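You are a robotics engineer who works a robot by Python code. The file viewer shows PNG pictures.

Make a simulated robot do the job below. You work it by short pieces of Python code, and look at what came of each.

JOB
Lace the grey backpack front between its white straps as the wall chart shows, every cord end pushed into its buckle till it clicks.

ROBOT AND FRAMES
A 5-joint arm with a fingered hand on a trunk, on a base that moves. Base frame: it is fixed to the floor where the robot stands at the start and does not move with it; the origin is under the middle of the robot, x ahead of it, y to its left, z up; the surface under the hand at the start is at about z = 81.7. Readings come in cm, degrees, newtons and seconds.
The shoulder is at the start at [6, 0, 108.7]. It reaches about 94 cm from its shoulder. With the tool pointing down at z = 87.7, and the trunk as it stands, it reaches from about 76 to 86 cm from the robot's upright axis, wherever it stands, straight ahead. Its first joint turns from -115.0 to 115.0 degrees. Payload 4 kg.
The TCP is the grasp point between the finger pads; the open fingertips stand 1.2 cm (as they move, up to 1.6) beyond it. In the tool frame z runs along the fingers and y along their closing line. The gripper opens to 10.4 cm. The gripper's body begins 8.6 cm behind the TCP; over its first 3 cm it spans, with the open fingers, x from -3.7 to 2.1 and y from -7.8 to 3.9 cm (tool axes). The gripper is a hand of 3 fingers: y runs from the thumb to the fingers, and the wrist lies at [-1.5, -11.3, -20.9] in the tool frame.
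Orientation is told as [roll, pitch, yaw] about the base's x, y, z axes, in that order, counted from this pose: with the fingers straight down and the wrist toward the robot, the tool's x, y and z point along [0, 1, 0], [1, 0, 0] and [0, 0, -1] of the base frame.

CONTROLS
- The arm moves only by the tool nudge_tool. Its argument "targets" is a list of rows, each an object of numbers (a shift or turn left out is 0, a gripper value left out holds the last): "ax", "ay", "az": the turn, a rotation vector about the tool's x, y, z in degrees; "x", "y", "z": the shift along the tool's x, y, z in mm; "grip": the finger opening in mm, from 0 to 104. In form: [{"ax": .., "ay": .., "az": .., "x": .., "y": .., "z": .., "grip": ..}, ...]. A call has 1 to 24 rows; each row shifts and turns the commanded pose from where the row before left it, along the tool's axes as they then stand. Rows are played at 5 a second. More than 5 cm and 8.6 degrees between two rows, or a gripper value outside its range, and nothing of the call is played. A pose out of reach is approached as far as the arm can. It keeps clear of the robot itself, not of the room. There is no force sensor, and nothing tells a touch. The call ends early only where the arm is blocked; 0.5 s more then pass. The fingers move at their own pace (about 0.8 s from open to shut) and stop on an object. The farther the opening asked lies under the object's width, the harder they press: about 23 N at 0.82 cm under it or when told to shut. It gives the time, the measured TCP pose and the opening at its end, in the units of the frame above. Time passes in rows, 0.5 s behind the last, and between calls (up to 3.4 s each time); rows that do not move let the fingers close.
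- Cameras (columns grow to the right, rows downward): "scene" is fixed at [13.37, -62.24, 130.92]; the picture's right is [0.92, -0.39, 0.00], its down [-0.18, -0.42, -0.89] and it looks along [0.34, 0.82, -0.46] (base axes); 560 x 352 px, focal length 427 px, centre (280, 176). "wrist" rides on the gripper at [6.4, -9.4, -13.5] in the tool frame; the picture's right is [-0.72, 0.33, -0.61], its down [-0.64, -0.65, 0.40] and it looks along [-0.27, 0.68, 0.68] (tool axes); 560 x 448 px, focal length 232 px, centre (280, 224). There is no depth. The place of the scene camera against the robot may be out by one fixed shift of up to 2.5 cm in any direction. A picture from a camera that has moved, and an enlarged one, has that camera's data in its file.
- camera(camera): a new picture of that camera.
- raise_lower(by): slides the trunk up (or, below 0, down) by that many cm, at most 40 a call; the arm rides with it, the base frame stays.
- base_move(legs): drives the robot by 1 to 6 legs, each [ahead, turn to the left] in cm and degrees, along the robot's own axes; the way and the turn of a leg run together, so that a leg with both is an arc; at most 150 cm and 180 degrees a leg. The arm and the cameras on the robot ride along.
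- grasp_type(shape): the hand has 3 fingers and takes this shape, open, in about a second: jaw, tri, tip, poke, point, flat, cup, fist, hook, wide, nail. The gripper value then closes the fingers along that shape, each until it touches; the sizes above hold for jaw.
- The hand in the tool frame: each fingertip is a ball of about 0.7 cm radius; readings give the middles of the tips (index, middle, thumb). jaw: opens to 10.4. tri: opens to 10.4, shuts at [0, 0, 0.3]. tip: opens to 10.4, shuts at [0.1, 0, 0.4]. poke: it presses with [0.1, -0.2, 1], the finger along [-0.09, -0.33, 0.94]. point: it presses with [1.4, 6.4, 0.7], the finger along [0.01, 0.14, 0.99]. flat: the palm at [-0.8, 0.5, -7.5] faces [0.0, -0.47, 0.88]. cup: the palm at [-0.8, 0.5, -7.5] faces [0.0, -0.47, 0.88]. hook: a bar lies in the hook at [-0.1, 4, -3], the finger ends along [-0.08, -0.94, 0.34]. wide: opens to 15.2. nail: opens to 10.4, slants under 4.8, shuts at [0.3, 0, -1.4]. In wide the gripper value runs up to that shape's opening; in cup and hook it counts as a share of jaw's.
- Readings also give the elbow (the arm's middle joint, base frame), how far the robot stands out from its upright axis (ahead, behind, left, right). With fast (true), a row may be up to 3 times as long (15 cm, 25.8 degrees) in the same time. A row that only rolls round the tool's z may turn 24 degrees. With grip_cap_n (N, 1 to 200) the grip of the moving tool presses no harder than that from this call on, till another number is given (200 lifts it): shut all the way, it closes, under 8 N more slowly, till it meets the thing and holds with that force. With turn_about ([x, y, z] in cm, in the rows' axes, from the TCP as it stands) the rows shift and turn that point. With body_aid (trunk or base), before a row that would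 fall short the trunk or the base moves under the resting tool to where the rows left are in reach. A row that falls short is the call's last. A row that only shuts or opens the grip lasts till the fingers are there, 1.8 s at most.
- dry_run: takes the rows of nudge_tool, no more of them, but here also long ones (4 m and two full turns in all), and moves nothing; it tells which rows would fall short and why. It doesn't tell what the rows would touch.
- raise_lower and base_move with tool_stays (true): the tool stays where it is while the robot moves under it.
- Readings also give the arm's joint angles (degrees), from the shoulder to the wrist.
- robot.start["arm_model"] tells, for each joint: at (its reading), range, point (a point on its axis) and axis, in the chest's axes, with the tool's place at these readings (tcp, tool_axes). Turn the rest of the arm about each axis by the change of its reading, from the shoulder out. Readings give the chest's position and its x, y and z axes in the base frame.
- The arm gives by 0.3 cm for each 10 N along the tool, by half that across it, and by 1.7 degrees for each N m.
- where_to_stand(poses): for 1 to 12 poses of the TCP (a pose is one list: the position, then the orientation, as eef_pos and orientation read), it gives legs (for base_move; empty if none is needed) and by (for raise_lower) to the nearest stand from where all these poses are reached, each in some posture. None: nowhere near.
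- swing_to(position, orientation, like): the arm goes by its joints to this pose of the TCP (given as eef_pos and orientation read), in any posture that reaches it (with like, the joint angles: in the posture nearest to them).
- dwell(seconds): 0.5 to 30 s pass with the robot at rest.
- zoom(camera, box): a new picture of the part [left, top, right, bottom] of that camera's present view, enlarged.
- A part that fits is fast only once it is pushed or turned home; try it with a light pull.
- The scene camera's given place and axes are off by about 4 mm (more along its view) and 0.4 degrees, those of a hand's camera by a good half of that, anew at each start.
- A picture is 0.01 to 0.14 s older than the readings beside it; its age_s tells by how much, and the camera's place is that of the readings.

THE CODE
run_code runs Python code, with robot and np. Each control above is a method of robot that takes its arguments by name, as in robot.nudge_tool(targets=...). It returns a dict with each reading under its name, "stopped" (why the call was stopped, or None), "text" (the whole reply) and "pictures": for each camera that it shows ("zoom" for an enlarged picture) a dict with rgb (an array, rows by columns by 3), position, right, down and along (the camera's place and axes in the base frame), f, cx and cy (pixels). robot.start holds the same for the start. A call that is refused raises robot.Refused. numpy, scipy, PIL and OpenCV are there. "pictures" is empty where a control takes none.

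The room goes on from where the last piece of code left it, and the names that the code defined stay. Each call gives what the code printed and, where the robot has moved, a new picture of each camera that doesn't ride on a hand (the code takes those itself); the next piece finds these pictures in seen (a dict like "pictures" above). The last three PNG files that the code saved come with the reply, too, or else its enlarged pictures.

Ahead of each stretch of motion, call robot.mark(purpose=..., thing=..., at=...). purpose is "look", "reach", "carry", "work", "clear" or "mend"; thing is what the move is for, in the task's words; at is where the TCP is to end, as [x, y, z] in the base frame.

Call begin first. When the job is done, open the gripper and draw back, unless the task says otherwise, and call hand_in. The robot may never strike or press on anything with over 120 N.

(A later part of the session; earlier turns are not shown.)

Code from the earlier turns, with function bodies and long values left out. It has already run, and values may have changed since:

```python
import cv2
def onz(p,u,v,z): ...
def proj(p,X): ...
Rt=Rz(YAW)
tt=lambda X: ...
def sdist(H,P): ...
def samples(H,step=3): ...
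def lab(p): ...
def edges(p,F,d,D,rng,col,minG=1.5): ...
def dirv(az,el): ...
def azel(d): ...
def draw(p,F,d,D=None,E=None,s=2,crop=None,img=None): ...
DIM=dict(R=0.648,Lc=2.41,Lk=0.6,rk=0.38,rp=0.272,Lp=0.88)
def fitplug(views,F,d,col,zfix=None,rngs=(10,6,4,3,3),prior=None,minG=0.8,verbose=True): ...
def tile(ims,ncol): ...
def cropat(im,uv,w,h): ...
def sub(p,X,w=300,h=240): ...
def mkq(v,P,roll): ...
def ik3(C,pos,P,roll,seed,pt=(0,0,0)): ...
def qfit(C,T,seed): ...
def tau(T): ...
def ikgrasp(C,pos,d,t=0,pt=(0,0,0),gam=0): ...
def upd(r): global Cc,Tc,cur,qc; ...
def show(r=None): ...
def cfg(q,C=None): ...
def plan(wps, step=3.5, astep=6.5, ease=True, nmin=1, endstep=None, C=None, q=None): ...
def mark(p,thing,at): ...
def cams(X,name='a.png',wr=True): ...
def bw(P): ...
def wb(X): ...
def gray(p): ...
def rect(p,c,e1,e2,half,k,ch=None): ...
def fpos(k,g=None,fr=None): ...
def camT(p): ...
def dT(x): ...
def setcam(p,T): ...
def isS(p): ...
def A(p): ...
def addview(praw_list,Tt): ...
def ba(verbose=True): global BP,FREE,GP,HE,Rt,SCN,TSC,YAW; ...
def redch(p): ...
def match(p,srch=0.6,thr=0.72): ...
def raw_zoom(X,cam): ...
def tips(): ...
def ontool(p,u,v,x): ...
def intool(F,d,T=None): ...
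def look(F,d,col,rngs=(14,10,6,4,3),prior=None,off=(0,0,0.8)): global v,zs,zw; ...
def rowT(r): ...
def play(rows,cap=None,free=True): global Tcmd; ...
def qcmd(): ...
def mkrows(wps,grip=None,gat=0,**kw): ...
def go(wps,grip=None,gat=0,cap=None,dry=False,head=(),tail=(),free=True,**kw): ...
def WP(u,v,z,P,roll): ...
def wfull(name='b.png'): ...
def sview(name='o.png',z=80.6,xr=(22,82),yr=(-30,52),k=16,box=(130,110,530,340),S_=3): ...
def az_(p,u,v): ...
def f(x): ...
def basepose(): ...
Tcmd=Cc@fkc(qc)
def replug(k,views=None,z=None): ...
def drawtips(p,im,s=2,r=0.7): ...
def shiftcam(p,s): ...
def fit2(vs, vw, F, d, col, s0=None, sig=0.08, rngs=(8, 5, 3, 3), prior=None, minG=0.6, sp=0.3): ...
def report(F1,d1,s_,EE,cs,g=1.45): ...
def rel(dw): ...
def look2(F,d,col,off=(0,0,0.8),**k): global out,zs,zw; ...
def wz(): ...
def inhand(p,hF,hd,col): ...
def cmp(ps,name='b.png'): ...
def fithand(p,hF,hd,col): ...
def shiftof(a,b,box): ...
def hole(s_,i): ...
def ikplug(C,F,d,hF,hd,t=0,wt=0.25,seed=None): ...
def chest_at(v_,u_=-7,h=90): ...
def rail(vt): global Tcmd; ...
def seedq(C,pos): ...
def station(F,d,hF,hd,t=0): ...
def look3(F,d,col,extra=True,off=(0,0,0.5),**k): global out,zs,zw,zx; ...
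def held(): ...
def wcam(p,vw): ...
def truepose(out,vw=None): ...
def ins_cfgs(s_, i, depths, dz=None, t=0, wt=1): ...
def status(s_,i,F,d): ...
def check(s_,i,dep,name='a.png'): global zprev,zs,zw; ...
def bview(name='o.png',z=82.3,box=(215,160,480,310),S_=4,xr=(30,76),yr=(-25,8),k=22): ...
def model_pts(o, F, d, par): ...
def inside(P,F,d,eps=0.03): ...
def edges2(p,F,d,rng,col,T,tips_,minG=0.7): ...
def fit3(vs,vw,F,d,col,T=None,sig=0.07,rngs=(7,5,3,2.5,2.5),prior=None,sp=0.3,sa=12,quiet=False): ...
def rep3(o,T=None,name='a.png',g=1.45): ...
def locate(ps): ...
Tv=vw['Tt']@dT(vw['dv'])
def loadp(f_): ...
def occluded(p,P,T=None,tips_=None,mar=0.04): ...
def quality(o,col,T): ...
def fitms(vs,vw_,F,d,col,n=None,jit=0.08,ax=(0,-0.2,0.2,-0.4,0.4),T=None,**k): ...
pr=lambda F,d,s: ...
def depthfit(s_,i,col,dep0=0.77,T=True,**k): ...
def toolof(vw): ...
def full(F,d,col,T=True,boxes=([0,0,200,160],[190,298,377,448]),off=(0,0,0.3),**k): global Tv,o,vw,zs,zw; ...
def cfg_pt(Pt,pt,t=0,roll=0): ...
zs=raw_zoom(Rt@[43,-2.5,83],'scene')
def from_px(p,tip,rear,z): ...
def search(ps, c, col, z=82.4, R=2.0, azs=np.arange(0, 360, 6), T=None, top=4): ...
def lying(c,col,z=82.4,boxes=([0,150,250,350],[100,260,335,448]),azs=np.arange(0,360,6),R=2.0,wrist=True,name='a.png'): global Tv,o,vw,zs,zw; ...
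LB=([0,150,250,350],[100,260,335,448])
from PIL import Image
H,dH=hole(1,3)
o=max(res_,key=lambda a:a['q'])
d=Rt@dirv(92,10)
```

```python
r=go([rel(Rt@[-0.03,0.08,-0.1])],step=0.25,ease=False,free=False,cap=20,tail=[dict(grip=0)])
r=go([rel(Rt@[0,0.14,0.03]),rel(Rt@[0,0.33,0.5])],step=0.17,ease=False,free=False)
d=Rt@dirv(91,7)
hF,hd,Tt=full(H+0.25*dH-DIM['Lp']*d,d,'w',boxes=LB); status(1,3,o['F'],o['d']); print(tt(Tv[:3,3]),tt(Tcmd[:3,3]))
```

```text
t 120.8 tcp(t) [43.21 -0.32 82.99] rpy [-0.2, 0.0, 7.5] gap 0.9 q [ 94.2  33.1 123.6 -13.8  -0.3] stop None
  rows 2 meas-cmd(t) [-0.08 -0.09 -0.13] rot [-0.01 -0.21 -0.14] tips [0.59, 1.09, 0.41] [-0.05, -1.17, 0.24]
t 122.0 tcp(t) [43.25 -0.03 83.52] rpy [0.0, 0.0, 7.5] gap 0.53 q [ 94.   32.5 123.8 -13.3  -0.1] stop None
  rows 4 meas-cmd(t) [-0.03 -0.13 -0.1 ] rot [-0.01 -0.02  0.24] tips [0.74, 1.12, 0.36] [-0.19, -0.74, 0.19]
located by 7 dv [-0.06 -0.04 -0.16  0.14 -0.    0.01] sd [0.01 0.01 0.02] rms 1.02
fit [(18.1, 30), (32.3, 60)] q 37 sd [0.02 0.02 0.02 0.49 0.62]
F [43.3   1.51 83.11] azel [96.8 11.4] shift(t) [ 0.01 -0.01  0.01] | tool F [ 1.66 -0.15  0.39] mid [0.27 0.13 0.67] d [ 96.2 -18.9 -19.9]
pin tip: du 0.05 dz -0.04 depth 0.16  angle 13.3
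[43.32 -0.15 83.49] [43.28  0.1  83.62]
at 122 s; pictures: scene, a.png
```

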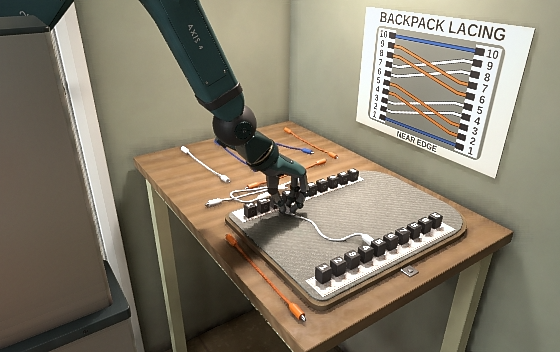

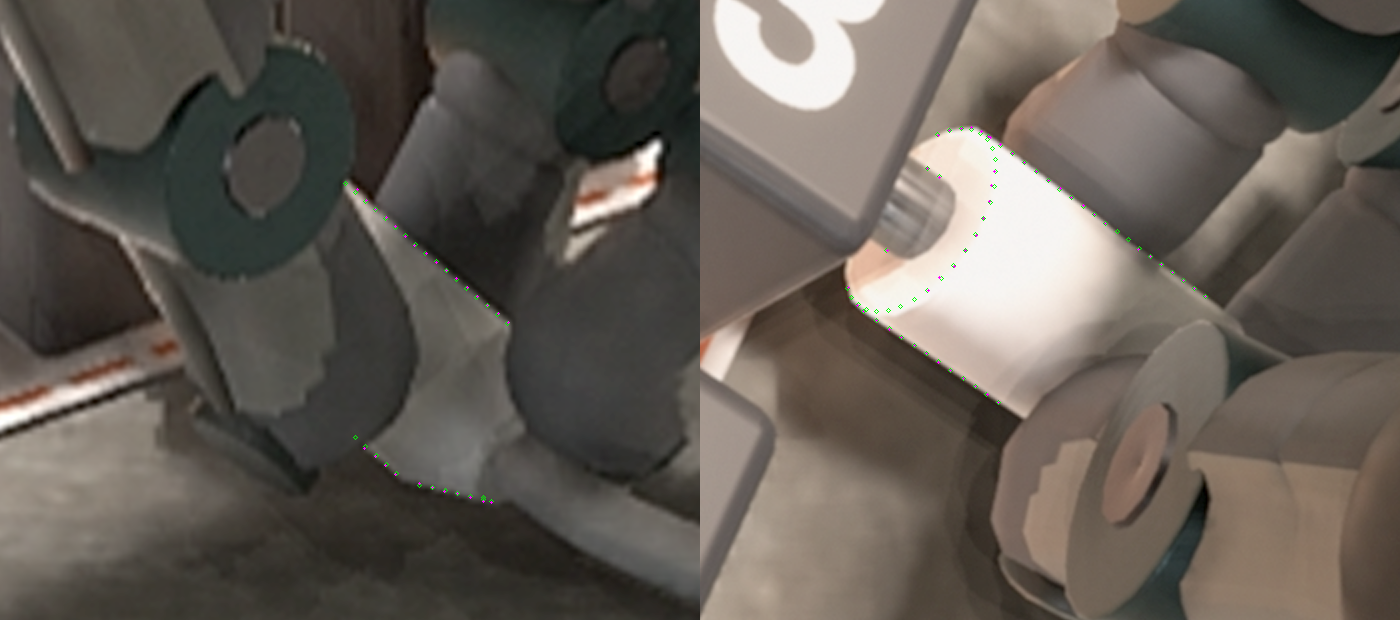

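```python
cA=WP(46.42,2.6,86.45,141,0)
mark('mend','white plug, seat it in the grip on buckle top',cA)
r=go([rel(Rt@[0.04,-0.25,-0.4])],step=0.3,ease=False,free=False,cap=5,grip=0)
r=go([rel(Rt@[0,-0.6,0]),WP(43.9,-0.8,85.0,143,0),WP(45.3,0.3,86.6,142,0),cA],step=1.5)
F,d=Tc[:3,:3]@np.array([1.7,-.2,.2])+Tc[:3,3],Tc[:3,:3]@np.array([.955,-.15,-.25])
hF,hd,Tt=full(F,d,'w',boxes=LB); print(tt(Tv[:3,3]),tt(Tcmd[:3,3]))
```

```text
t 123.0 tcp(t) [43.44 -0.21 83.19] rpy [-0.1, 0.0, 7.6] gap 0.56 q [ 94.   33.  123.5 -13.4  -0.1] stop None
  rows 2 meas-cmd(t) [ 0.11 -0.05 -0.03] rot [-0.01 -0.18 -0.09] tips [0.71, 1.16, 0.4] [-0.25, -1.07, 0.32]
t 124.8 tcp(t) [46.39  2.56 86.16] rpy [-0.2, -1.8, 10.9] gap 0.4 q [ 90.8  31.1 119.3  -9.2  -0.4] stop None
  rows 7 meas-cmd(t) [-0.03 -0.04 -0.29] rot [ 0.19 -0.22 -0.11] tips [0.55, 1.13, 0.4] [-0.18, -1.08, 0.3]
located by 7 dv [ 0.1  -0.02 -0.02  0.2   0.02 -0.03] sd [0.01 0.01 0.02] rms 0.93
fit [(17.4, 30), (56.9, 92)] q 56 sd [0.02 0.02 0.02 0.35 0.38]
F [46.2   4.2  86.12] azel [98.9 18.7] shift(t) [ 0. -0. -0.] | tool F [ 1.64 -0.19  0.23] mid [0.29 0.03 0.71] d [ 93.2 -15.3 -32.7]
[46.36  2.56 86.37] [46.41  2.59 86.36]
at 125 s; pictures: scene, a.png
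```

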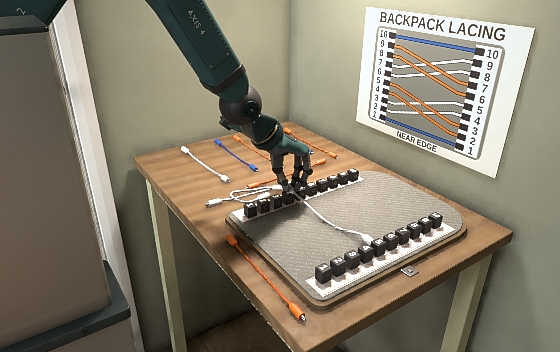

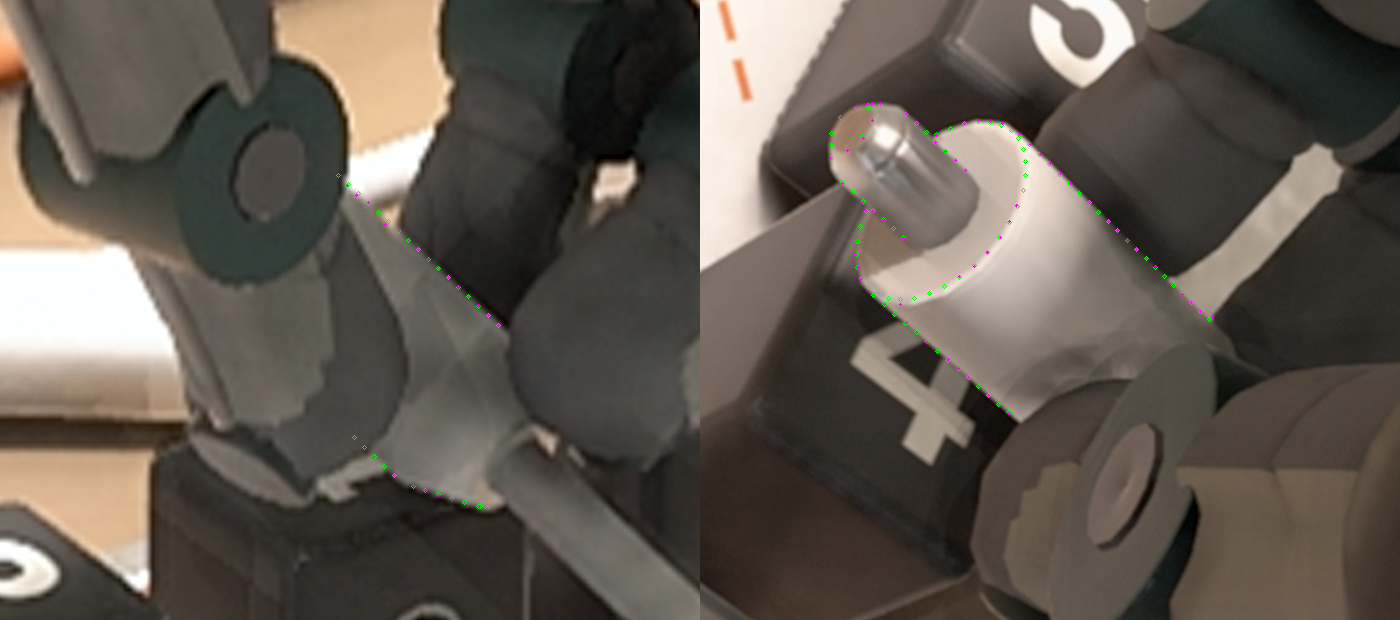

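```python
cB=WP(46.45,3.0,85.4,140,0)
r=go([WP(46.45,2.95,86.05,140.5,0),cB],step=0.3,ease=False,free=False,cap=3,grip=0)
F,d=Rt@np.array([46.25,4.65,85.15]),Rt@dirv(97,3)
hF,hd,Tt=full(F,d,'w',boxes=LB); print(tt(Tv[:3,3]),tt(Tcmd[:3,3]))
```

```text
t 125.9 tcp(t) [46.64  3.01 85.7 ] rpy [-0.1, -3.2, 11.4] gap 0.31 q [ 90.3  32.1 119.6 -11.8  -0.3] stop None
  rows 4 meas-cmd(t) [0.19 0.01 0.3 ] rot [-0.22 -0.09 -0.21] tips [0.65, 1.02, 0.48] [-0.18, -1.08, 0.3]
located by 6 dv [ 0.07 -0.   -0.08  0.12  0.02 -0.03] sd [0.01 0.01 0.02] rms 0.79
fit [(17.4, 31), (59.0, 93)] q 58 sd [0.02 0.02 0.02 0.28 0.33]
F [46.31  4.71 85.54] azel [99.8 11.7] shift(t) [ 0.01 -0.    0.01] | tool F [ 1.7  -0.29  0.33] mid [ 0.3  -0.05  0.64] d [ 96.3 -16.4 -21.6]
[46.56  3.02 85.89] [46.45  3.   85.4 ]
at 126 s; pictures: scene, a.png
```

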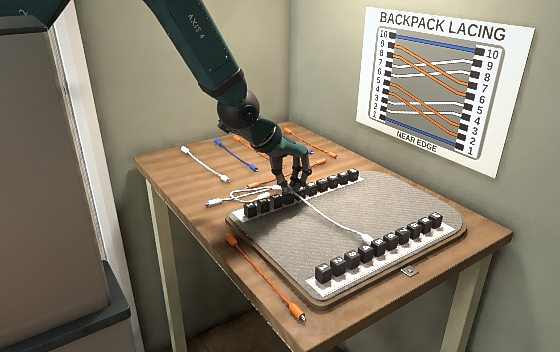

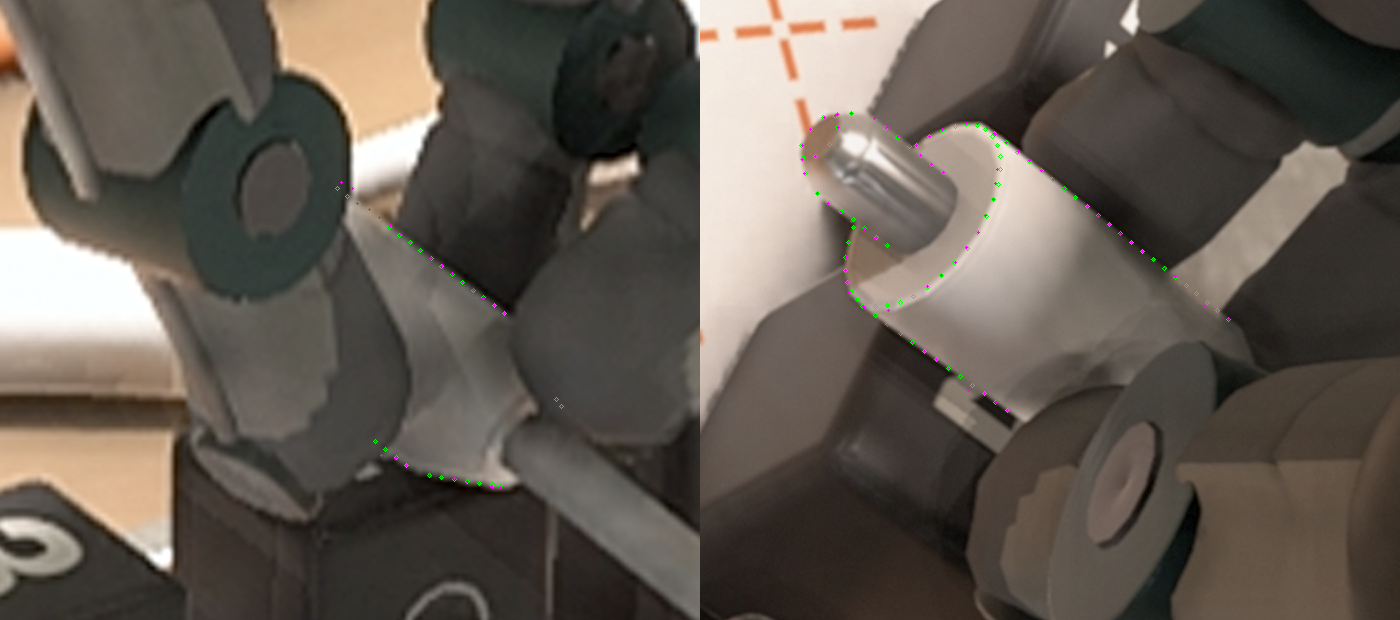

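```python
p=A(zs); Image.fromarray(cv2.resize((255*(zs['rgb']/255.)**0.7).astype(np.uint8),None,fx=2,fy=2,interpolation=cv2.INTER_CUBIC)).save('a.png')
print(zs['rgb'].shape)
im=cv2.resize((255*(zs['rgb']/255.)**0.7).astype(np.uint8),None,fx=2,fy=2,interpolation=cv2.INTER_CUBIC)
for t in cur['fingertips']:
    X=Tv[:3,:3]@np.array(t)+Tv[:3,3]; uv=proj(p,X)*2; cv2.circle(im,(int(uv[0]),int(uv[1])),int(0.7*2*p['f']/np.linalg.norm(X-p['position'])),(0,255,0),1); print(tt(X))
for du in(-1.1,1.1):
  for dv in (0,2):
    uv=proj(p,bw([(4-5.5)*3.2+du,11+dv,84.46-81.83]))*2; cv2.circle(im,(int(uv[0]),int(uv[1])),3,(255,0,0),-1)
Image.fromarray(im).save('a.png')
```

```text
(352, 560, 3)
[47.61  3.66 85.46]
[47.49  1.92 85.67]
[45.49  2.85 85.53]
at 126 s; pictures: a.png
```

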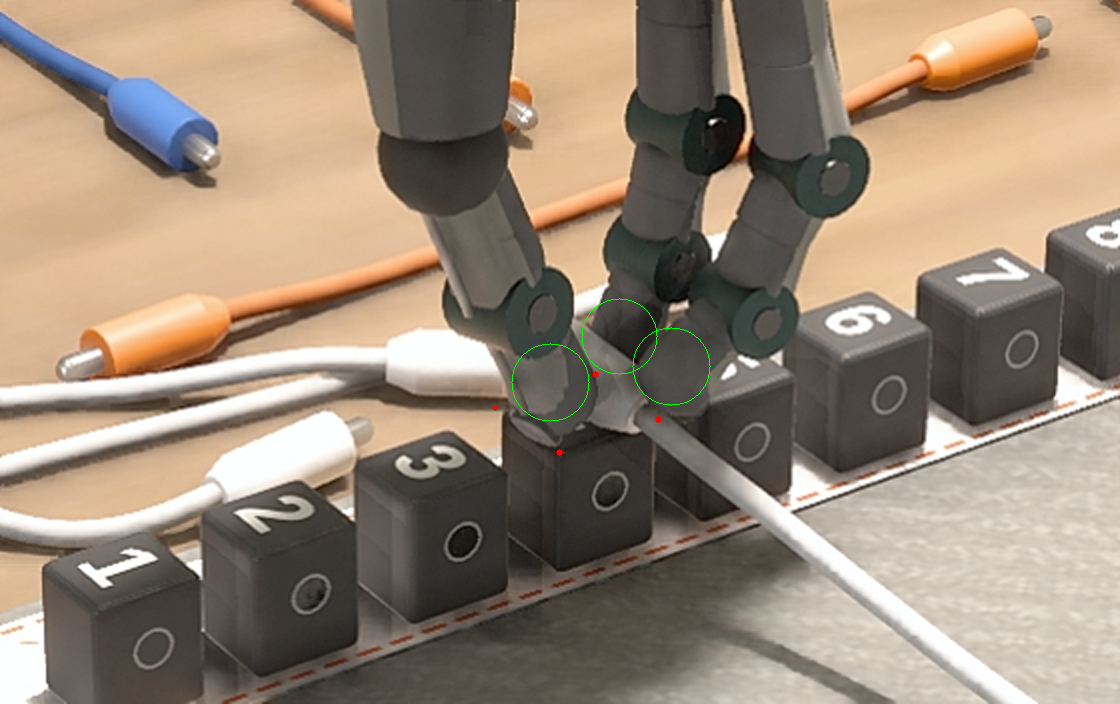

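```python
print(tt(onz(p,(562/2,437/2),84.46)),tt(onz(p,(525/2,425/2),84.46)))
r=go([WP(46.33,3.02,85.95,140,0),WP(46.24,3.05,85.8,140,0),WP(46.24,3.05,85.3,140,0)],step=0.25,ease=False,free=False,cap=2,grip=0)
F,d=Rt@np.array([46.15,4.75,85.2]),Rt@dirv(98,4)
hF,hd,Tt=full(F,d,'w',boxes=LB); print(tt(Tv[:3,3]),tt(Tcmd[:3,3]))
```

```text
Traceback (most recent call last):
  File "code87", line 1, in <module>
    print(tt(onz(p,(562/2,437/2),84.46)),tt(onz(p,(525/2,425/2),84.46)))
             ~~~^^^^^^^^^^^^^^^^^^^^^^^
TypeError: onz() missing 1 required positional argument: 'z'
at 126 s; pictures: none, as the robot has not moved
```

```python
print(tt(onz(p,562/2,437/2,84.46)),tt(onz(p,525/2,425/2,84.46)))
r=go([WP(46.33,3.02,85.95,140,0),WP(46.24,3.05,85.8,140,0),WP(46.24,3.05,85.3,140,0)],step=0.25,ease=False,free=False,cap=2,grip=0)
F,d=Rt@np.array([46.15,4.75,85.2]),Rt@dirv(98,4)
hF,hd,Tt=full(F,d,'w',boxes=LB); print(tt(Tv[:3,3]),tt(Tcmd[:3,3]))
```

```text
[45.63  2.64 84.46] [45.32  3.37 84.46]
t 127.4 tcp(t) [46.33  3.05 85.88] rpy [-0.1, -3.3, 11.4] gap 0.23 q [ 90.4  31.8 120.2 -12.2  -0.3] stop None
  rows 6 meas-cmd(t) [0.09 0.   0.58] rot [-0.26 -0.09 -0.29] tips [0.67, 1.05, 0.52] [-0.22, -1.19, 0.37]
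located by 6 dv [ 0.14 -0.1  -0.12  0.16  0.05 -0.08] sd [0.01 0.01 0.02] rms 1.07
fit [(15.3, 31), (59.1, 95)] q 55 sd [0.02 0.02 0.02 0.28 0.3 ]
F [46.18  4.75 85.54] azel [99.3 11.4] shift(t) [ 0.01 -0.    0.  ] | tool F [ 1.77 -0.23  0.35] mid [ 0.37 -0.01  0.65] d [ 96.5 -15.6 -20.9]
[46.36  2.99 85.9 ] [46.24  3.05 85.3 ]
at 127 s; pictures: scene, a.png
```

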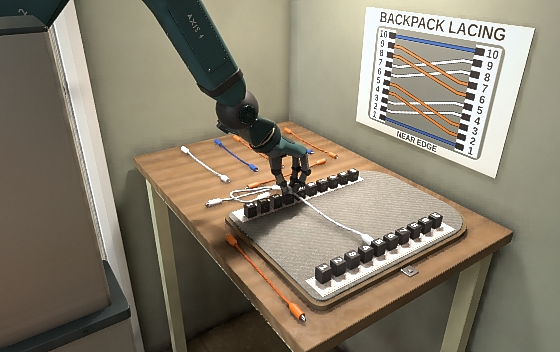

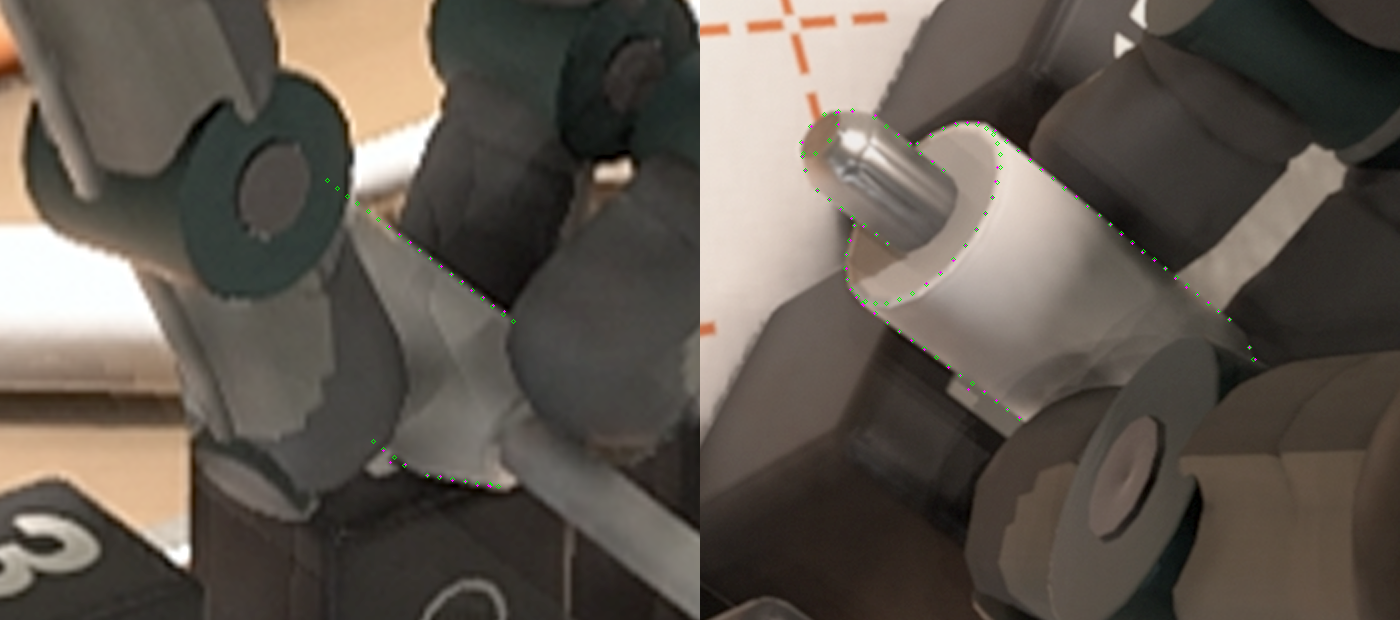

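```python
r=go([WP(46.3,3.0,86.1,139.5,0),WP(45.98,2.95,86.2,131,0),WP(45.72,2.95,86.1,126.5,0)],step=0.4,astep=5,ease=False,free=False,cap=4,grip=0)
r=go([WP(45.74,2.95,85.7,126.5,0),WP(45.8,2.95,85.38,126.5,0)],step=0.22,ease=False,free=False,cap=2,grip=0)
F,d=Rt@np.array([45.85,4.7,85.2]),Rt@dirv(98,4)
hF,hd,Tt=full(F,d,'w',boxes=LB); print(tt(Tv[:3,3]),tt(Tcmd[:3,3]))
```

```text
t 128.9 tcp(t) [45.5   2.93 86.18] rpy [0.0, -16.5, 11.0] gap 0.12 q [ 90.4  32.  129.4 -34.8   0. ] stop None
  rows 5 meas-cmd(t) [-0.22 -0.02  0.08] rot [ 0.02 -0.01 -0.01] tips [0.63, 1.12, 0.48] [-0.22, -1.19, 0.37]
t 130.1 tcp(t) [45.81  2.86 85.8 ] rpy [0.1, -16.4, 11.1] gap 0.34 q [ 90.5  33.  128.9 -35.3   0. ] stop None
  rows 4 meas-cmd(t) [ 0.01 -0.09  0.42] rot [ 0.08  0.14 -0.15] tips [0.61, 1.13, 0.44] [-0.05, -1.07, 0.31]
located by 7 dv [ 0.04 -0.03 -0.12  0.16 -0.05 -0.06] sd [0.01 0.01 0.02] rms 0.81
fit [(20.8, 40), (54.6, 92)] q 56 sd [0.02 0.02 0.01 0.42 0.33]
F [45.76  4.74 85.57] azel [100.6  12.2] shift(t) [-0. -0. -0.] | tool F [ 1.78 -0.18  0.27] mid [0.39 0.   0.65] d [ 95.8 -12.6 -25.9]
[45.83  2.97 85.89] [45.8   2.95 85.38]
at 130 s; pictures: scene, a.png
```

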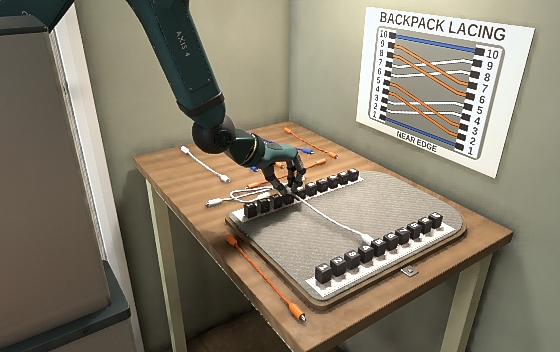

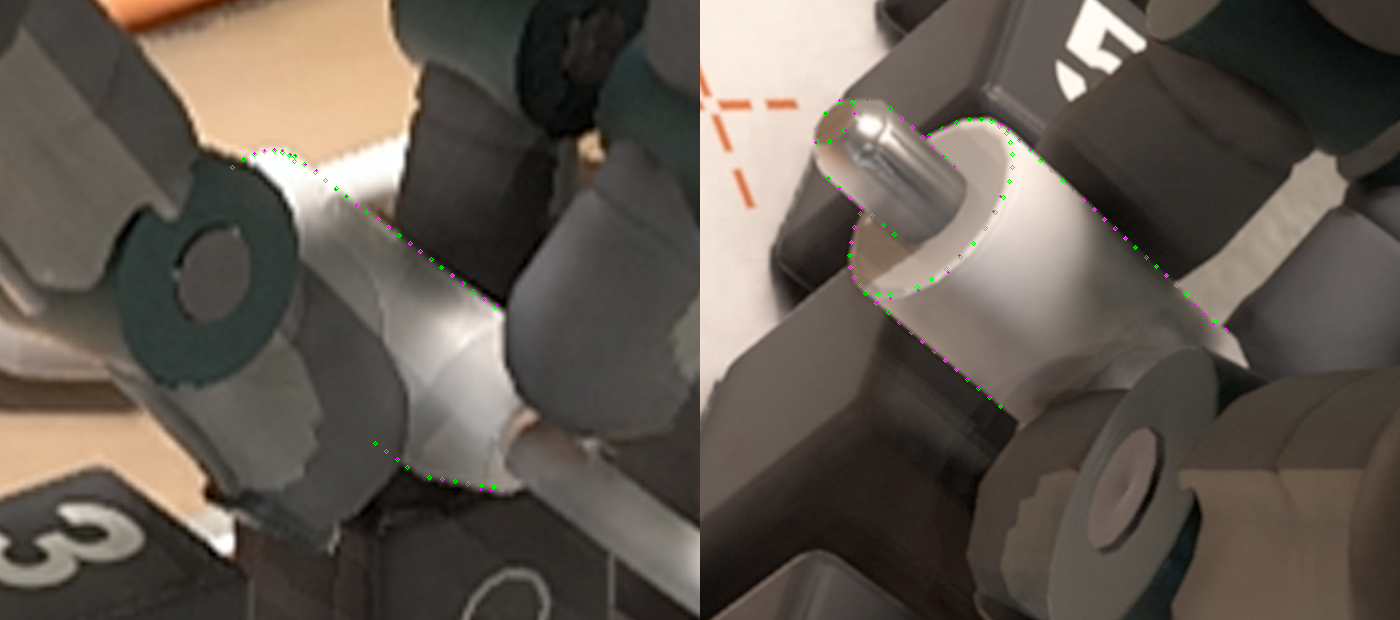

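```python
r=play([dict(grip=11.5),{}],cap=5,free=False)
F,d=Rt@np.array([45.85,4.7,85.2]),Rt@dirv(98,4)
hF,hd,Tt=full(F,d,'w',boxes=LB); print(tt(Tv[:3,3]),tt(Tcmd[:3,3]),cur['fingertips'])
```

```text
t 131.5 tcp(t) [45.9   2.98 85.49] rpy [0.1, -16.3, 10.9] gap 1.27 q [ 90.4  33.3 128.7 -35.4   0. ] stop None
  rows 2 meas-cmd(t) [0.1  0.03 0.11] rot [0.18 0.09 0.04] tips [0.61, 1.27, 0.43] [-0.1, -1.11, 0.24]
located by 7 dv [-0.01 -0.05 -0.07  0.11 -0.09 -0.03] sd [0.01 0.01 0.02] rms 0.82
fit [(28.3, 53), (57.8, 97)] q 64 sd [0.01 0.02 0.01 0.3  0.23]
F [45.87  4.79 85.4 ] azel [97.1  7.3] shift(t) [ 0.01 -0.01  0.  ] | tool F [ 1.83 -0.05  0.16] mid [0.4  0.09 0.39] d [ 98.2  -9.6 -16. ]
[45.85  2.97 85.57] [45.8   2.95 85.38] [[0.61, 1.27, 0.43], [-1.05, 1.24, 0.37], [-0.1, -1.11, 0.24]]
at 132 s; pictures: scene, a.png
```

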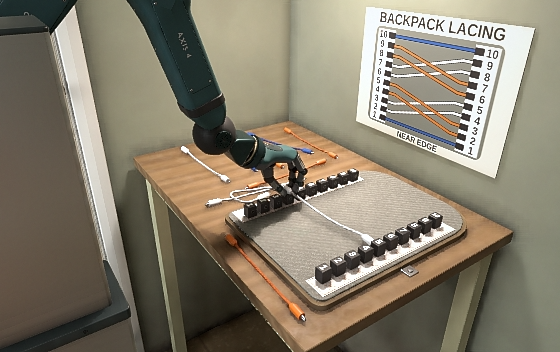

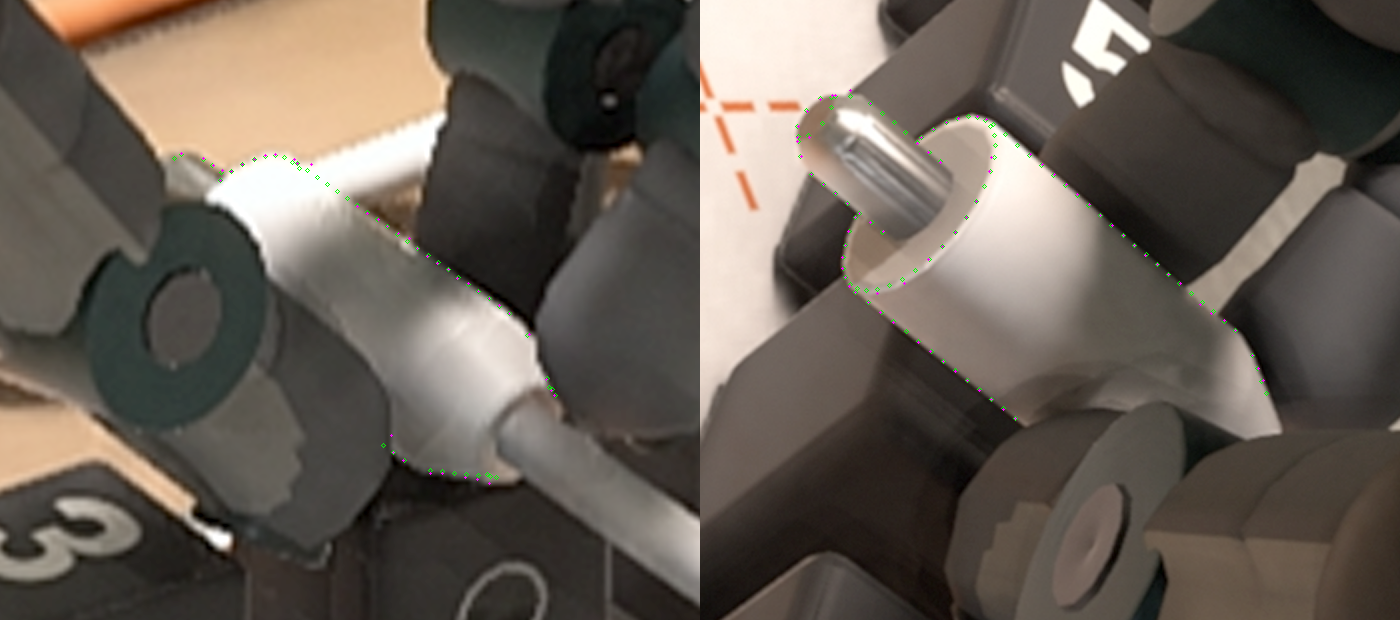

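```python
cs=ins_cfgs(1,3,[-0.6,-0.35],t=-4,wt=5)
H,dH=hole(1,3)
# keep the hand unrolled: yaw is right, the pitch is taken out in the bore
tipF=hF+DIM['Lp']*hd
cs=[cfg_pt(tt(H)+[0,dep,dz],tipF,t=-4,roll=-1) for dep,dz in((-0.75,0.9),(-0.35,0.0))]
print([tt(c[:3]) for c in cs])
mark('work','white cord end into buckle L3',cs[-1])
r=go([WP(45.75,2.75,86.35,127.5,0),WP(44.7,0.6,86.35,132,0)]+cs,step=1.5)
F,d=held(); hF,hd,Tt=full(F,d,'w',boxes=LB); status(1,3,o['F'],o['d']); print(tt(Tv[:3,3]),tt(Tcmd[:3,3]),cur['fingertips'])
```

```text
misalign 7.9 tau -4.0 [ 93.81  32.39 126.41 -19.91  -3.99]
[array([43.06, -1.24, 84.28]), array([43.08, -0.84, 83.38])]
t 133.3 tcp(t) [42.97 -0.85 83.64] rpy [-0.4, -3.8, 7.3] gap 1.36 q [ 94.8  32.3 126.6 -19.7  -0.8] stop None
  rows 7 meas-cmd(t) [-0.11 -0.01  0.26] rot [0.19 0.25 0.15] tips [0.59, 1.21, 0.29] [0.03, -1.06, 0.17]
located by 7 dv [-0.04 -0.08  0.02  0.18 -0.06 -0.01] sd [0.01 0.01 0.03] rms 0.92
fit [(28.3, 48), (52.1, 85)] q 60 sd [0.01 0.02 0.02 0.28 0.32]
F [43.17  1.01 83.47] azel [91.3  8.5] shift(t) [ 0.01 -0.02 -0.01] | tool F [ 1.85 -0.07  0.11] mid [0.43 0.06 0.35] d [ 98.2  -9.  -16.6]
pin tip: du -0.00 dz 0.28 depth -0.32  angle 8.6
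[43.08 -0.83 83.62] [43.05 -0.85 83.46] [[0.59, 1.21, 0.29], [-1.05, 1.24, 0.37], [0.03, -1.06, 0.17]]
at 133 s; pictures: scene, a.png
```

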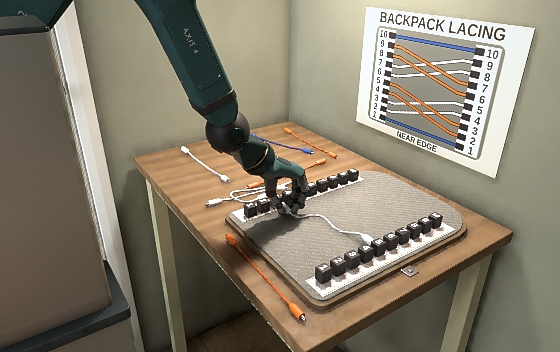

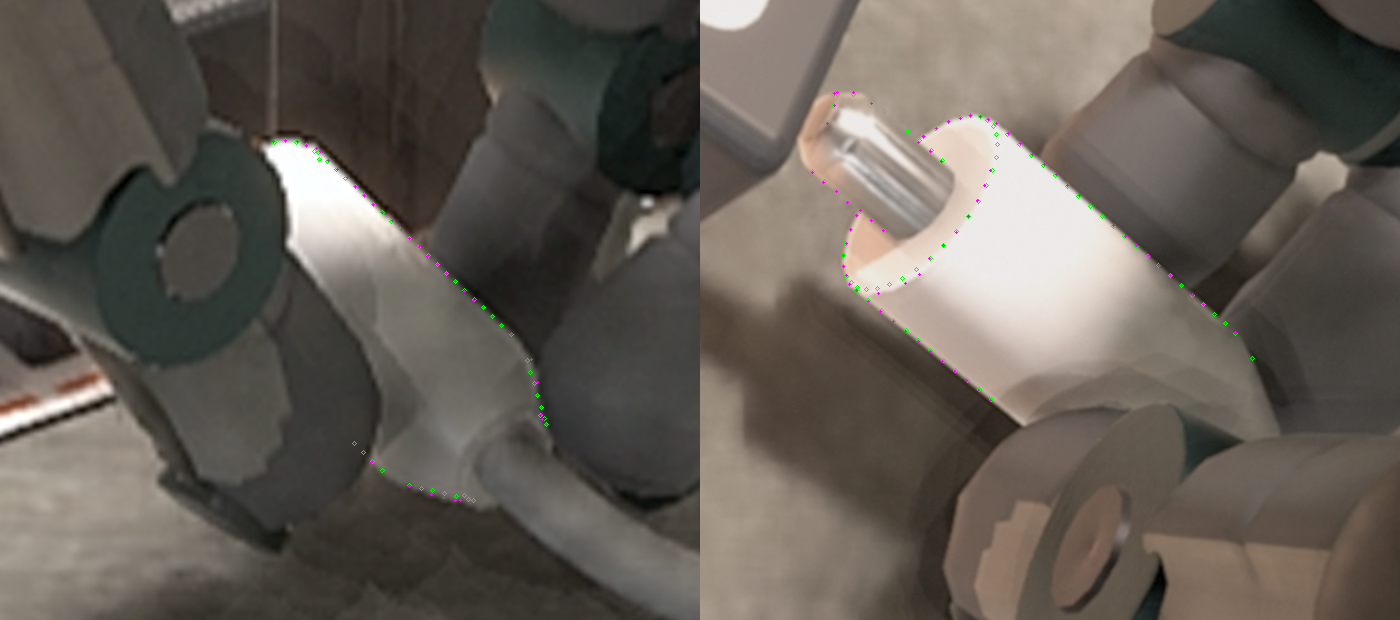

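```python
r=go([rel(Rt@[0.02,0.12,-0.32]),rel(Rt@[0.02,0.55,-0.3])],step=0.25,ease=False,free=False)
F,d=held(); hF,hd,Tt=full(F,d,'w',boxes=LB); status(1,3,o['F'],o['d']); print(tt(Tv[:3,3]),tt(Tcmd[:3,3]),cur['fingertips'])
```

```text
t 134.3 tcp(t) [43.12 -0.4  83.03] rpy [-0.7, -3.9, 8.1] gap 1.36 q [ 94.1  33.1 126.3 -20.3  -1.1] stop None
  rows 4 meas-cmd(t) [ 0.05 -0.08 -0.13] rot [ 0.05 -0.17  0.  ] tips [0.59, 1.21, 0.29] [-0.12, -1.12, 0.17]
located by 7 dv [-0.02 -0.03 -0.04  0.16 -0.05 -0.02] sd [0.01 0.01 0.02] rms 0.86
fit [(28.2, 47), (36.9, 72)] q 47 sd [0.01 0.02 0.02 0.33 0.31]
F [43.23  1.41 83.12] azel [93.1 12.7] shift(t) [ 0.01 -0.01 -0.01] | tool F [ 1.76 -0.09 -0.01] mid [0.36 0.05 0.34] d [ 96.6 -10.1 -23.9]
pin tip: du 0.03 dz -0.02 depth 0.07  angle 13.0
[43.2  -0.34 83.14] [43.07 -0.32 83.16] [[0.59, 1.21, 0.29], [-1.05, 1.24, 0.37], [-0.12, -1.12, 0.17]]
at 134 s; pictures: scene, a.png
```

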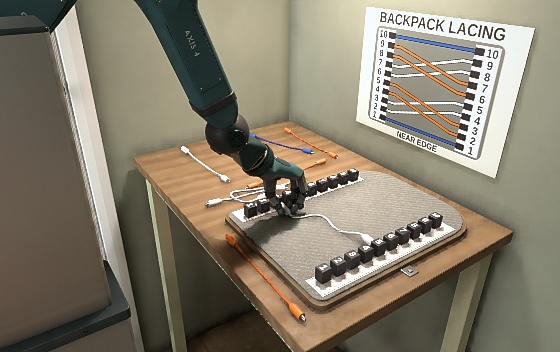

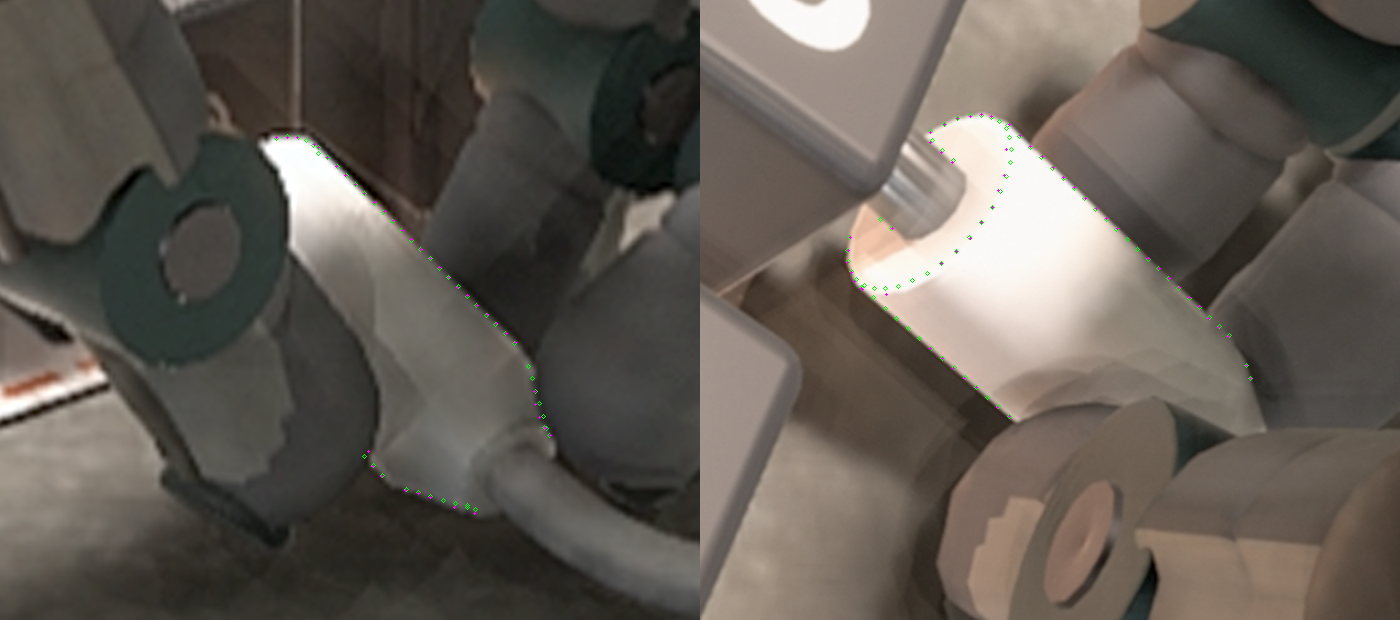

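```python
r=go([rel(Rt@[-0.03,0.08,0.15]),rel(Rt@[-0.06,0.14,0.6])],step=0.17,ease=False,free=False)
d=Rt@dirv(91,2)
hF,hd,Tt=full(H+0.17*dH-DIM['Lp']*d,d,'w',boxes=LB); status(1,3,o['F'],o['d']); print(tt(Tv[:3,3]),tt(Tcmd[:3,3]),cur['fingertips'])
```

```text
t 135.4 tcp(t) [43.16 -0.18 83.87] rpy [-0.6, -3.8, 8.4] gap 1.31 q [ 93.9  31.8 126.6 -19.2  -0.9] stop None
  rows 4 meas-cmd(t) [ 0.15 -0.    0.11] rot [ 0.15 -0.07 -0.14] tips [0.59, 1.21, 0.29] [-0.12, -1.12, 0.17]
located by 7 dv [-0.04 -0.07 -0.05  0.12 -0.05 -0.05] sd [0.01 0.01 0.03] rms 0.87
fit [(21.8, 47), (43.7, 70)] q 48 sd [0.02 0.02 0.02 0.28 0.31]
F [43.19  1.5  83.34] azel [92.   0.4] shift(t) [ 0.01 -0.01 -0.01] | tool F [ 1.6  -0.09  0.57] mid [0.16 0.05 0.61] d [99.5 -9.7 -2.5]
pin tip: du 0.00 dz 0.02 depth 0.18  angle 2.1
[43.14 -0.09 83.94] [43.01 -0.18 83.76] [[0.59, 1.21, 0.29], [-1.05, 1.24, 0.37], [-0.12, -1.12, 0.17]]
at 135 s; pictures: scene, a.png
```

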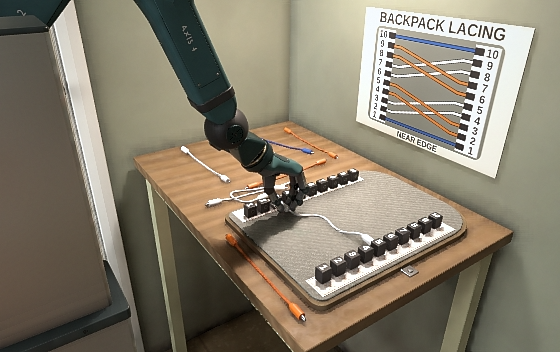

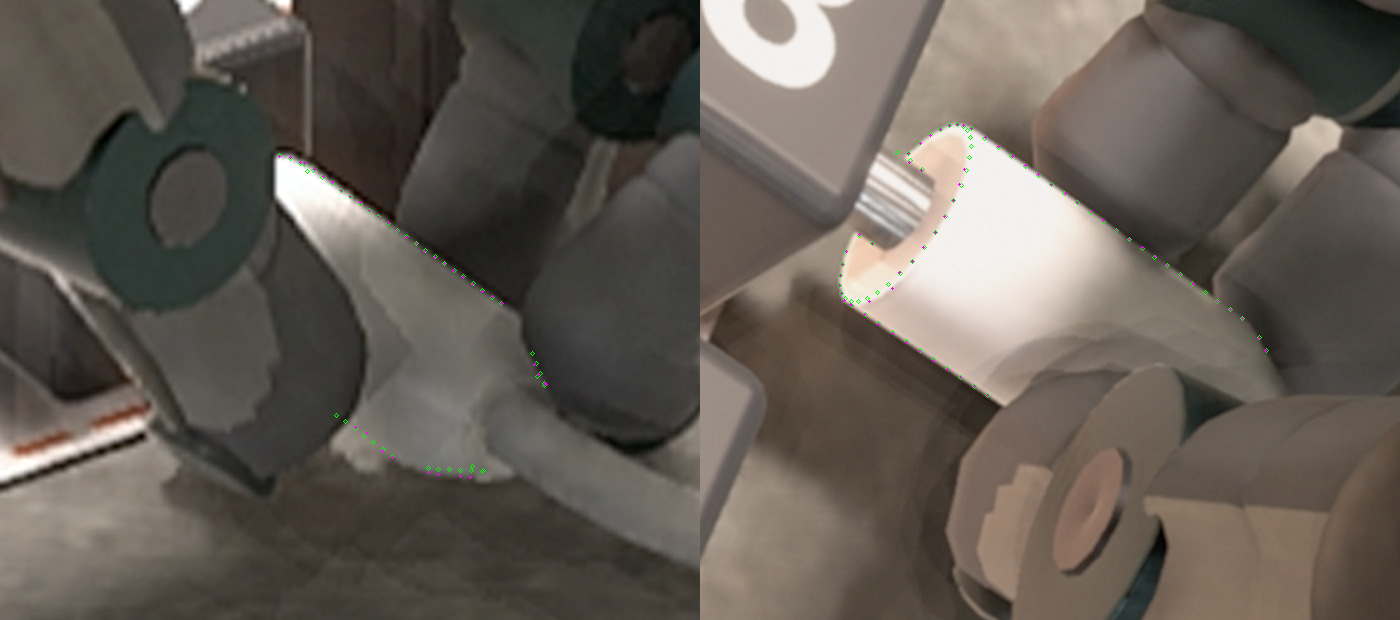

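```python
r=play([dict(grip=16)],free=False)
hF,hd,Tt=full(H+0.17*dH-DIM['Lp']*d,Rt@dirv(91,5),'w',boxes=LB); status(1,3,o['F'],o['d']); print(tt(Tv[:3,3]),tt(Tcmd[:3,3]),cur['fingertips'])
```

```text
t 136.1 tcp(t) [43.14 -0.05 83.95] rpy [-0.6, -4.0, 8.3] gap 1.51 q [ 93.8  31.7 126.6 -19.2  -0.8] stop None
  rows 1 meas-cmd(t) [0.14 0.13 0.19] rot [-0.05 -0.08 -0.04] tips [0.7, 1.26, 0.3] [-0.12, -1.28, 0.21]
located by 7 dv [ 0.12 -0.03 -0.08  0.12 -0.02 -0.05] sd [0.01 0.01 0.03] rms 0.95
fit [(26.7, 55), (44.1, 73)] q 52 sd [0.02 0.02 0.02 0.3  0.28]
F [43.23  1.47 83.29] azel [92.3  1.4] shift(t) [ 0.02 -0.01  0.  ] | tool F [ 1.5  -0.05  0.65] mid [0.06 0.09 0.71] d [ 99.4 -10.   -4. ]
pin tip: du 0.04 dz -0.02 depth 0.15  angle 2.7
[43.13 -0.   83.95] [43.01 -0.18 83.76] [[0.7, 1.26, 0.3], [-1.17, 1.38, 0.37], [-0.12, -1.28, 0.21]]
at 136 s; pictures: scene, a.png
```

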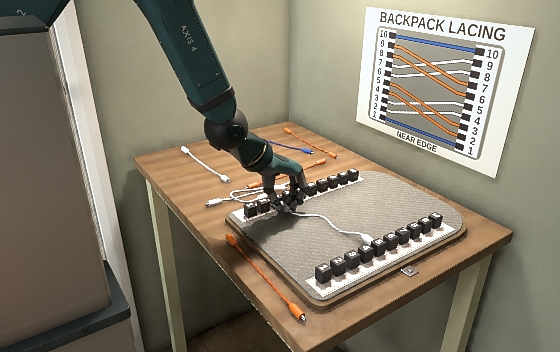

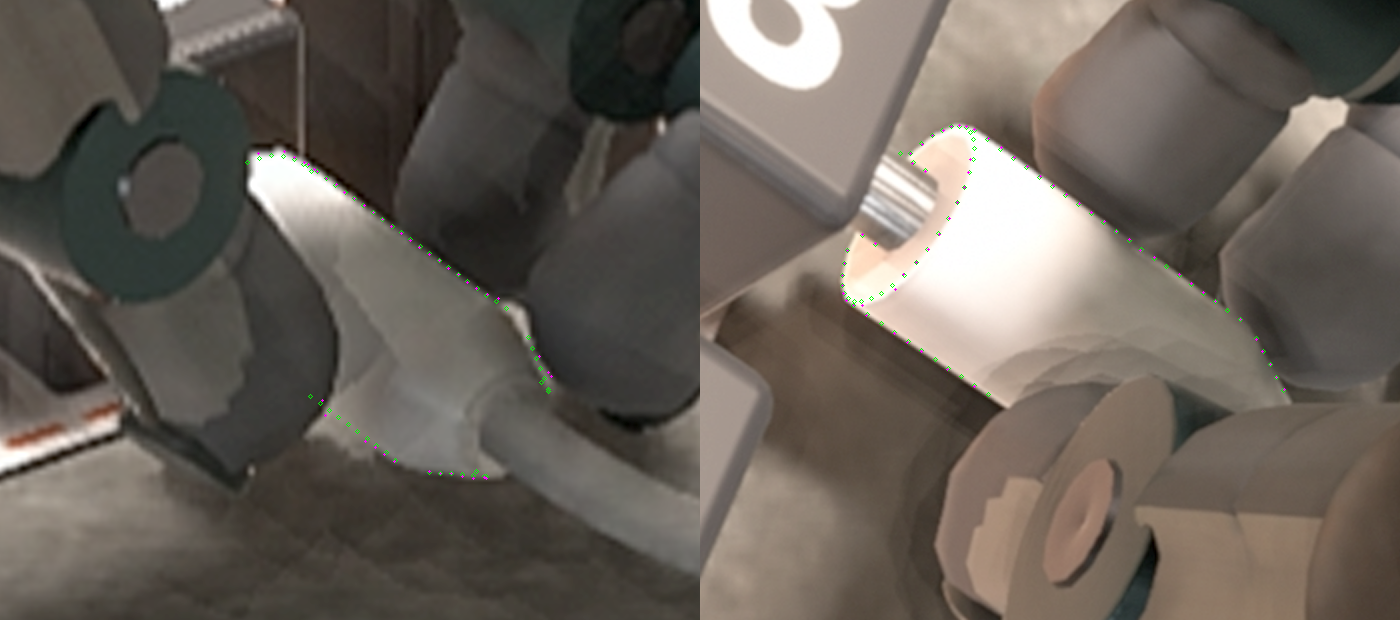

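```python
r=go([rel(Rt@[0.11,-0.16,-0.31])],step=0.2,ease=False,free=False,head=[dict(grip=20)])
hF,hd,Tt=full(o['F'],o['d'],'w',boxes=LB); status(1,3,o['F'],o['d']); print(tt(Tv[:3,3]),tt(Tcmd[:3,3]),cur['fingertips'])
```

```text
t 137.3 tcp(t) [43.3  -0.28 83.65] rpy [-0.7, -3.8, 8.2] gap 1.98 q [ 94.1  32.4 126.3 -19.6  -1. ] stop None
  rows 3 meas-cmd(t) [0.18 0.05 0.2 ] rot [ 0.15 -0.16 -0.12] tips [0.62, 1.76, 0.35] [-0.02, -1.81, 0.33]
located by 7 dv [-0.02 -0.04 -0.    0.15 -0.07  0.05] sd [0.01 0.01 0.02] rms 0.84
fit [(34.9, 67), (52.6, 83)] q 65 sd [0.01 0.02 0.02 0.25 0.24]
F [43.21  1.49 83.31] azel [92.3  1. ] shift(t) [ 0.01 -0.01 -0.01] | tool F [ 1.74 -0.2   0.25] mid [ 0.3  -0.05  0.31] d [ 99.4 -10.3  -3.7]
pin tip: du 0.02 dz -0.00 depth 0.17  angle 2.5
[43.26 -0.25 83.61] [43.12 -0.34 83.45] [[0.62, 1.76, 0.35], [-1.16, 1.61, 0.44], [-0.02, -1.81, 0.33]]
at 137 s; pictures: scene, a.png
```

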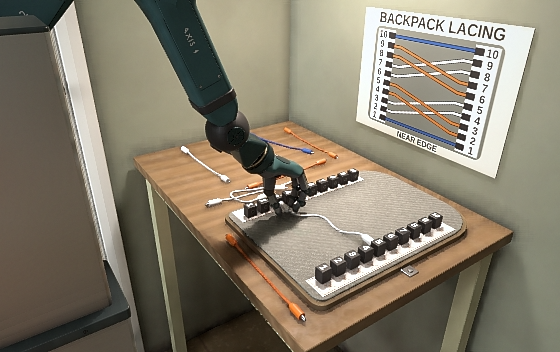

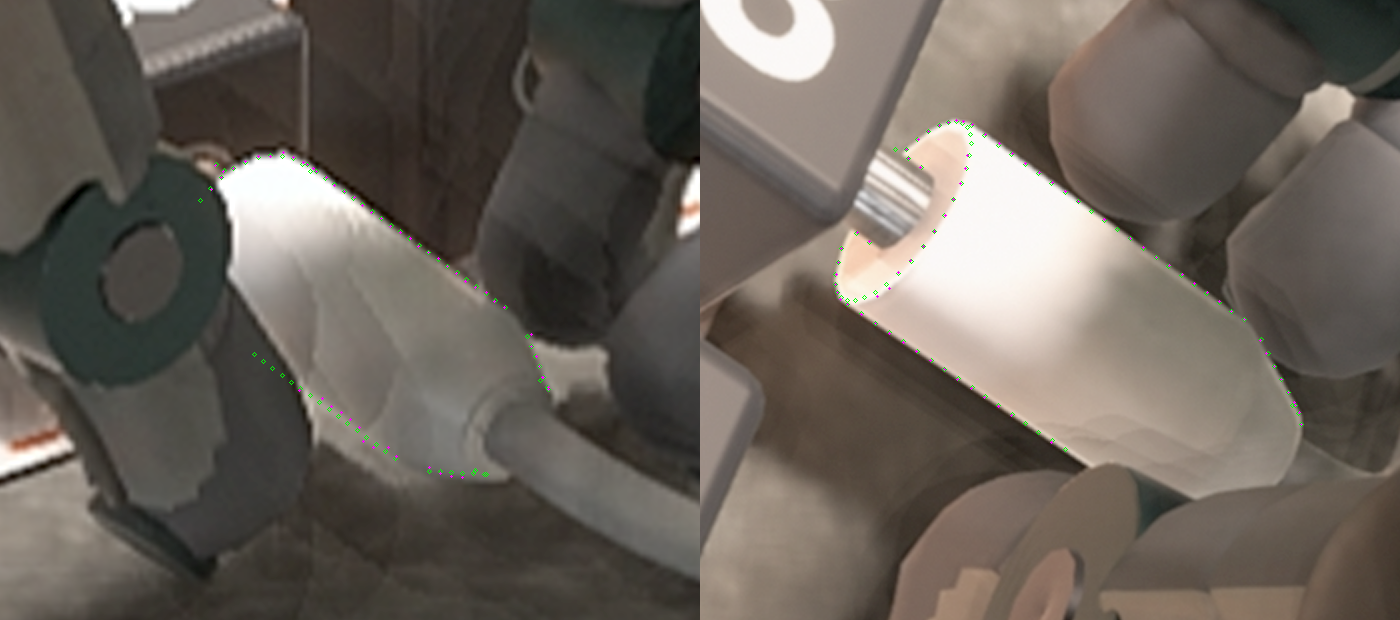

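```python
r=go([rel(Rt@[-0.05,1.1,0])],step=0.25,ease=False,free=False,cap=22,head=[dict(grip=0)])
hF,hd,Tt=depthfit(1,3,'w',0.7,boxes=LB); print(tt(Tv[:3,3]),tt(Tcmd[:3,3]),cur['fingertips'])
```

```text
t 139.2 tcp(t) [43.32  0.27 83.46] rpy [-0.6, -3.9, 8.9] gap 0.78 q [ 93.2  32.5 126.4 -20.   -1. ] stop None
  rows 6 meas-cmd(t) [ 0.26 -0.49  0.01] rot [ 0.05 -0.1   0.43] tips [0.57, 0.99, 0.4] [-0.22, -0.97, 0.24]
located by 6 dv [-0.07  0.03 -0.08  0.15 -0.04 -0.  ] sd [0.01 0.01 0.03] rms 0.96
fit [(22.6, 39), (30.2, 54)] q 39 sd [0.02 0.02 0.02 0.48 0.45]
F [43.24  1.75 83.27] azel [94.8  2.9] shift(t) [ 0.01 -0.01 -0.01] | tool F [ 1.46 -0.14  0.24] mid [0.03 0.05 0.34] d [ 98.9 -13.   -7. ]
pin tip: du 0.01 dz -0.02 depth 0.43  angle 5.6
[43.28  0.3  83.54] [43.07  0.76 83.45] [[0.57, 0.99, 0.4], [-1.12, 1.02, 0.37], [-0.22, -0.97, 0.24]]
at 139 s; pictures: scene, a.png
```

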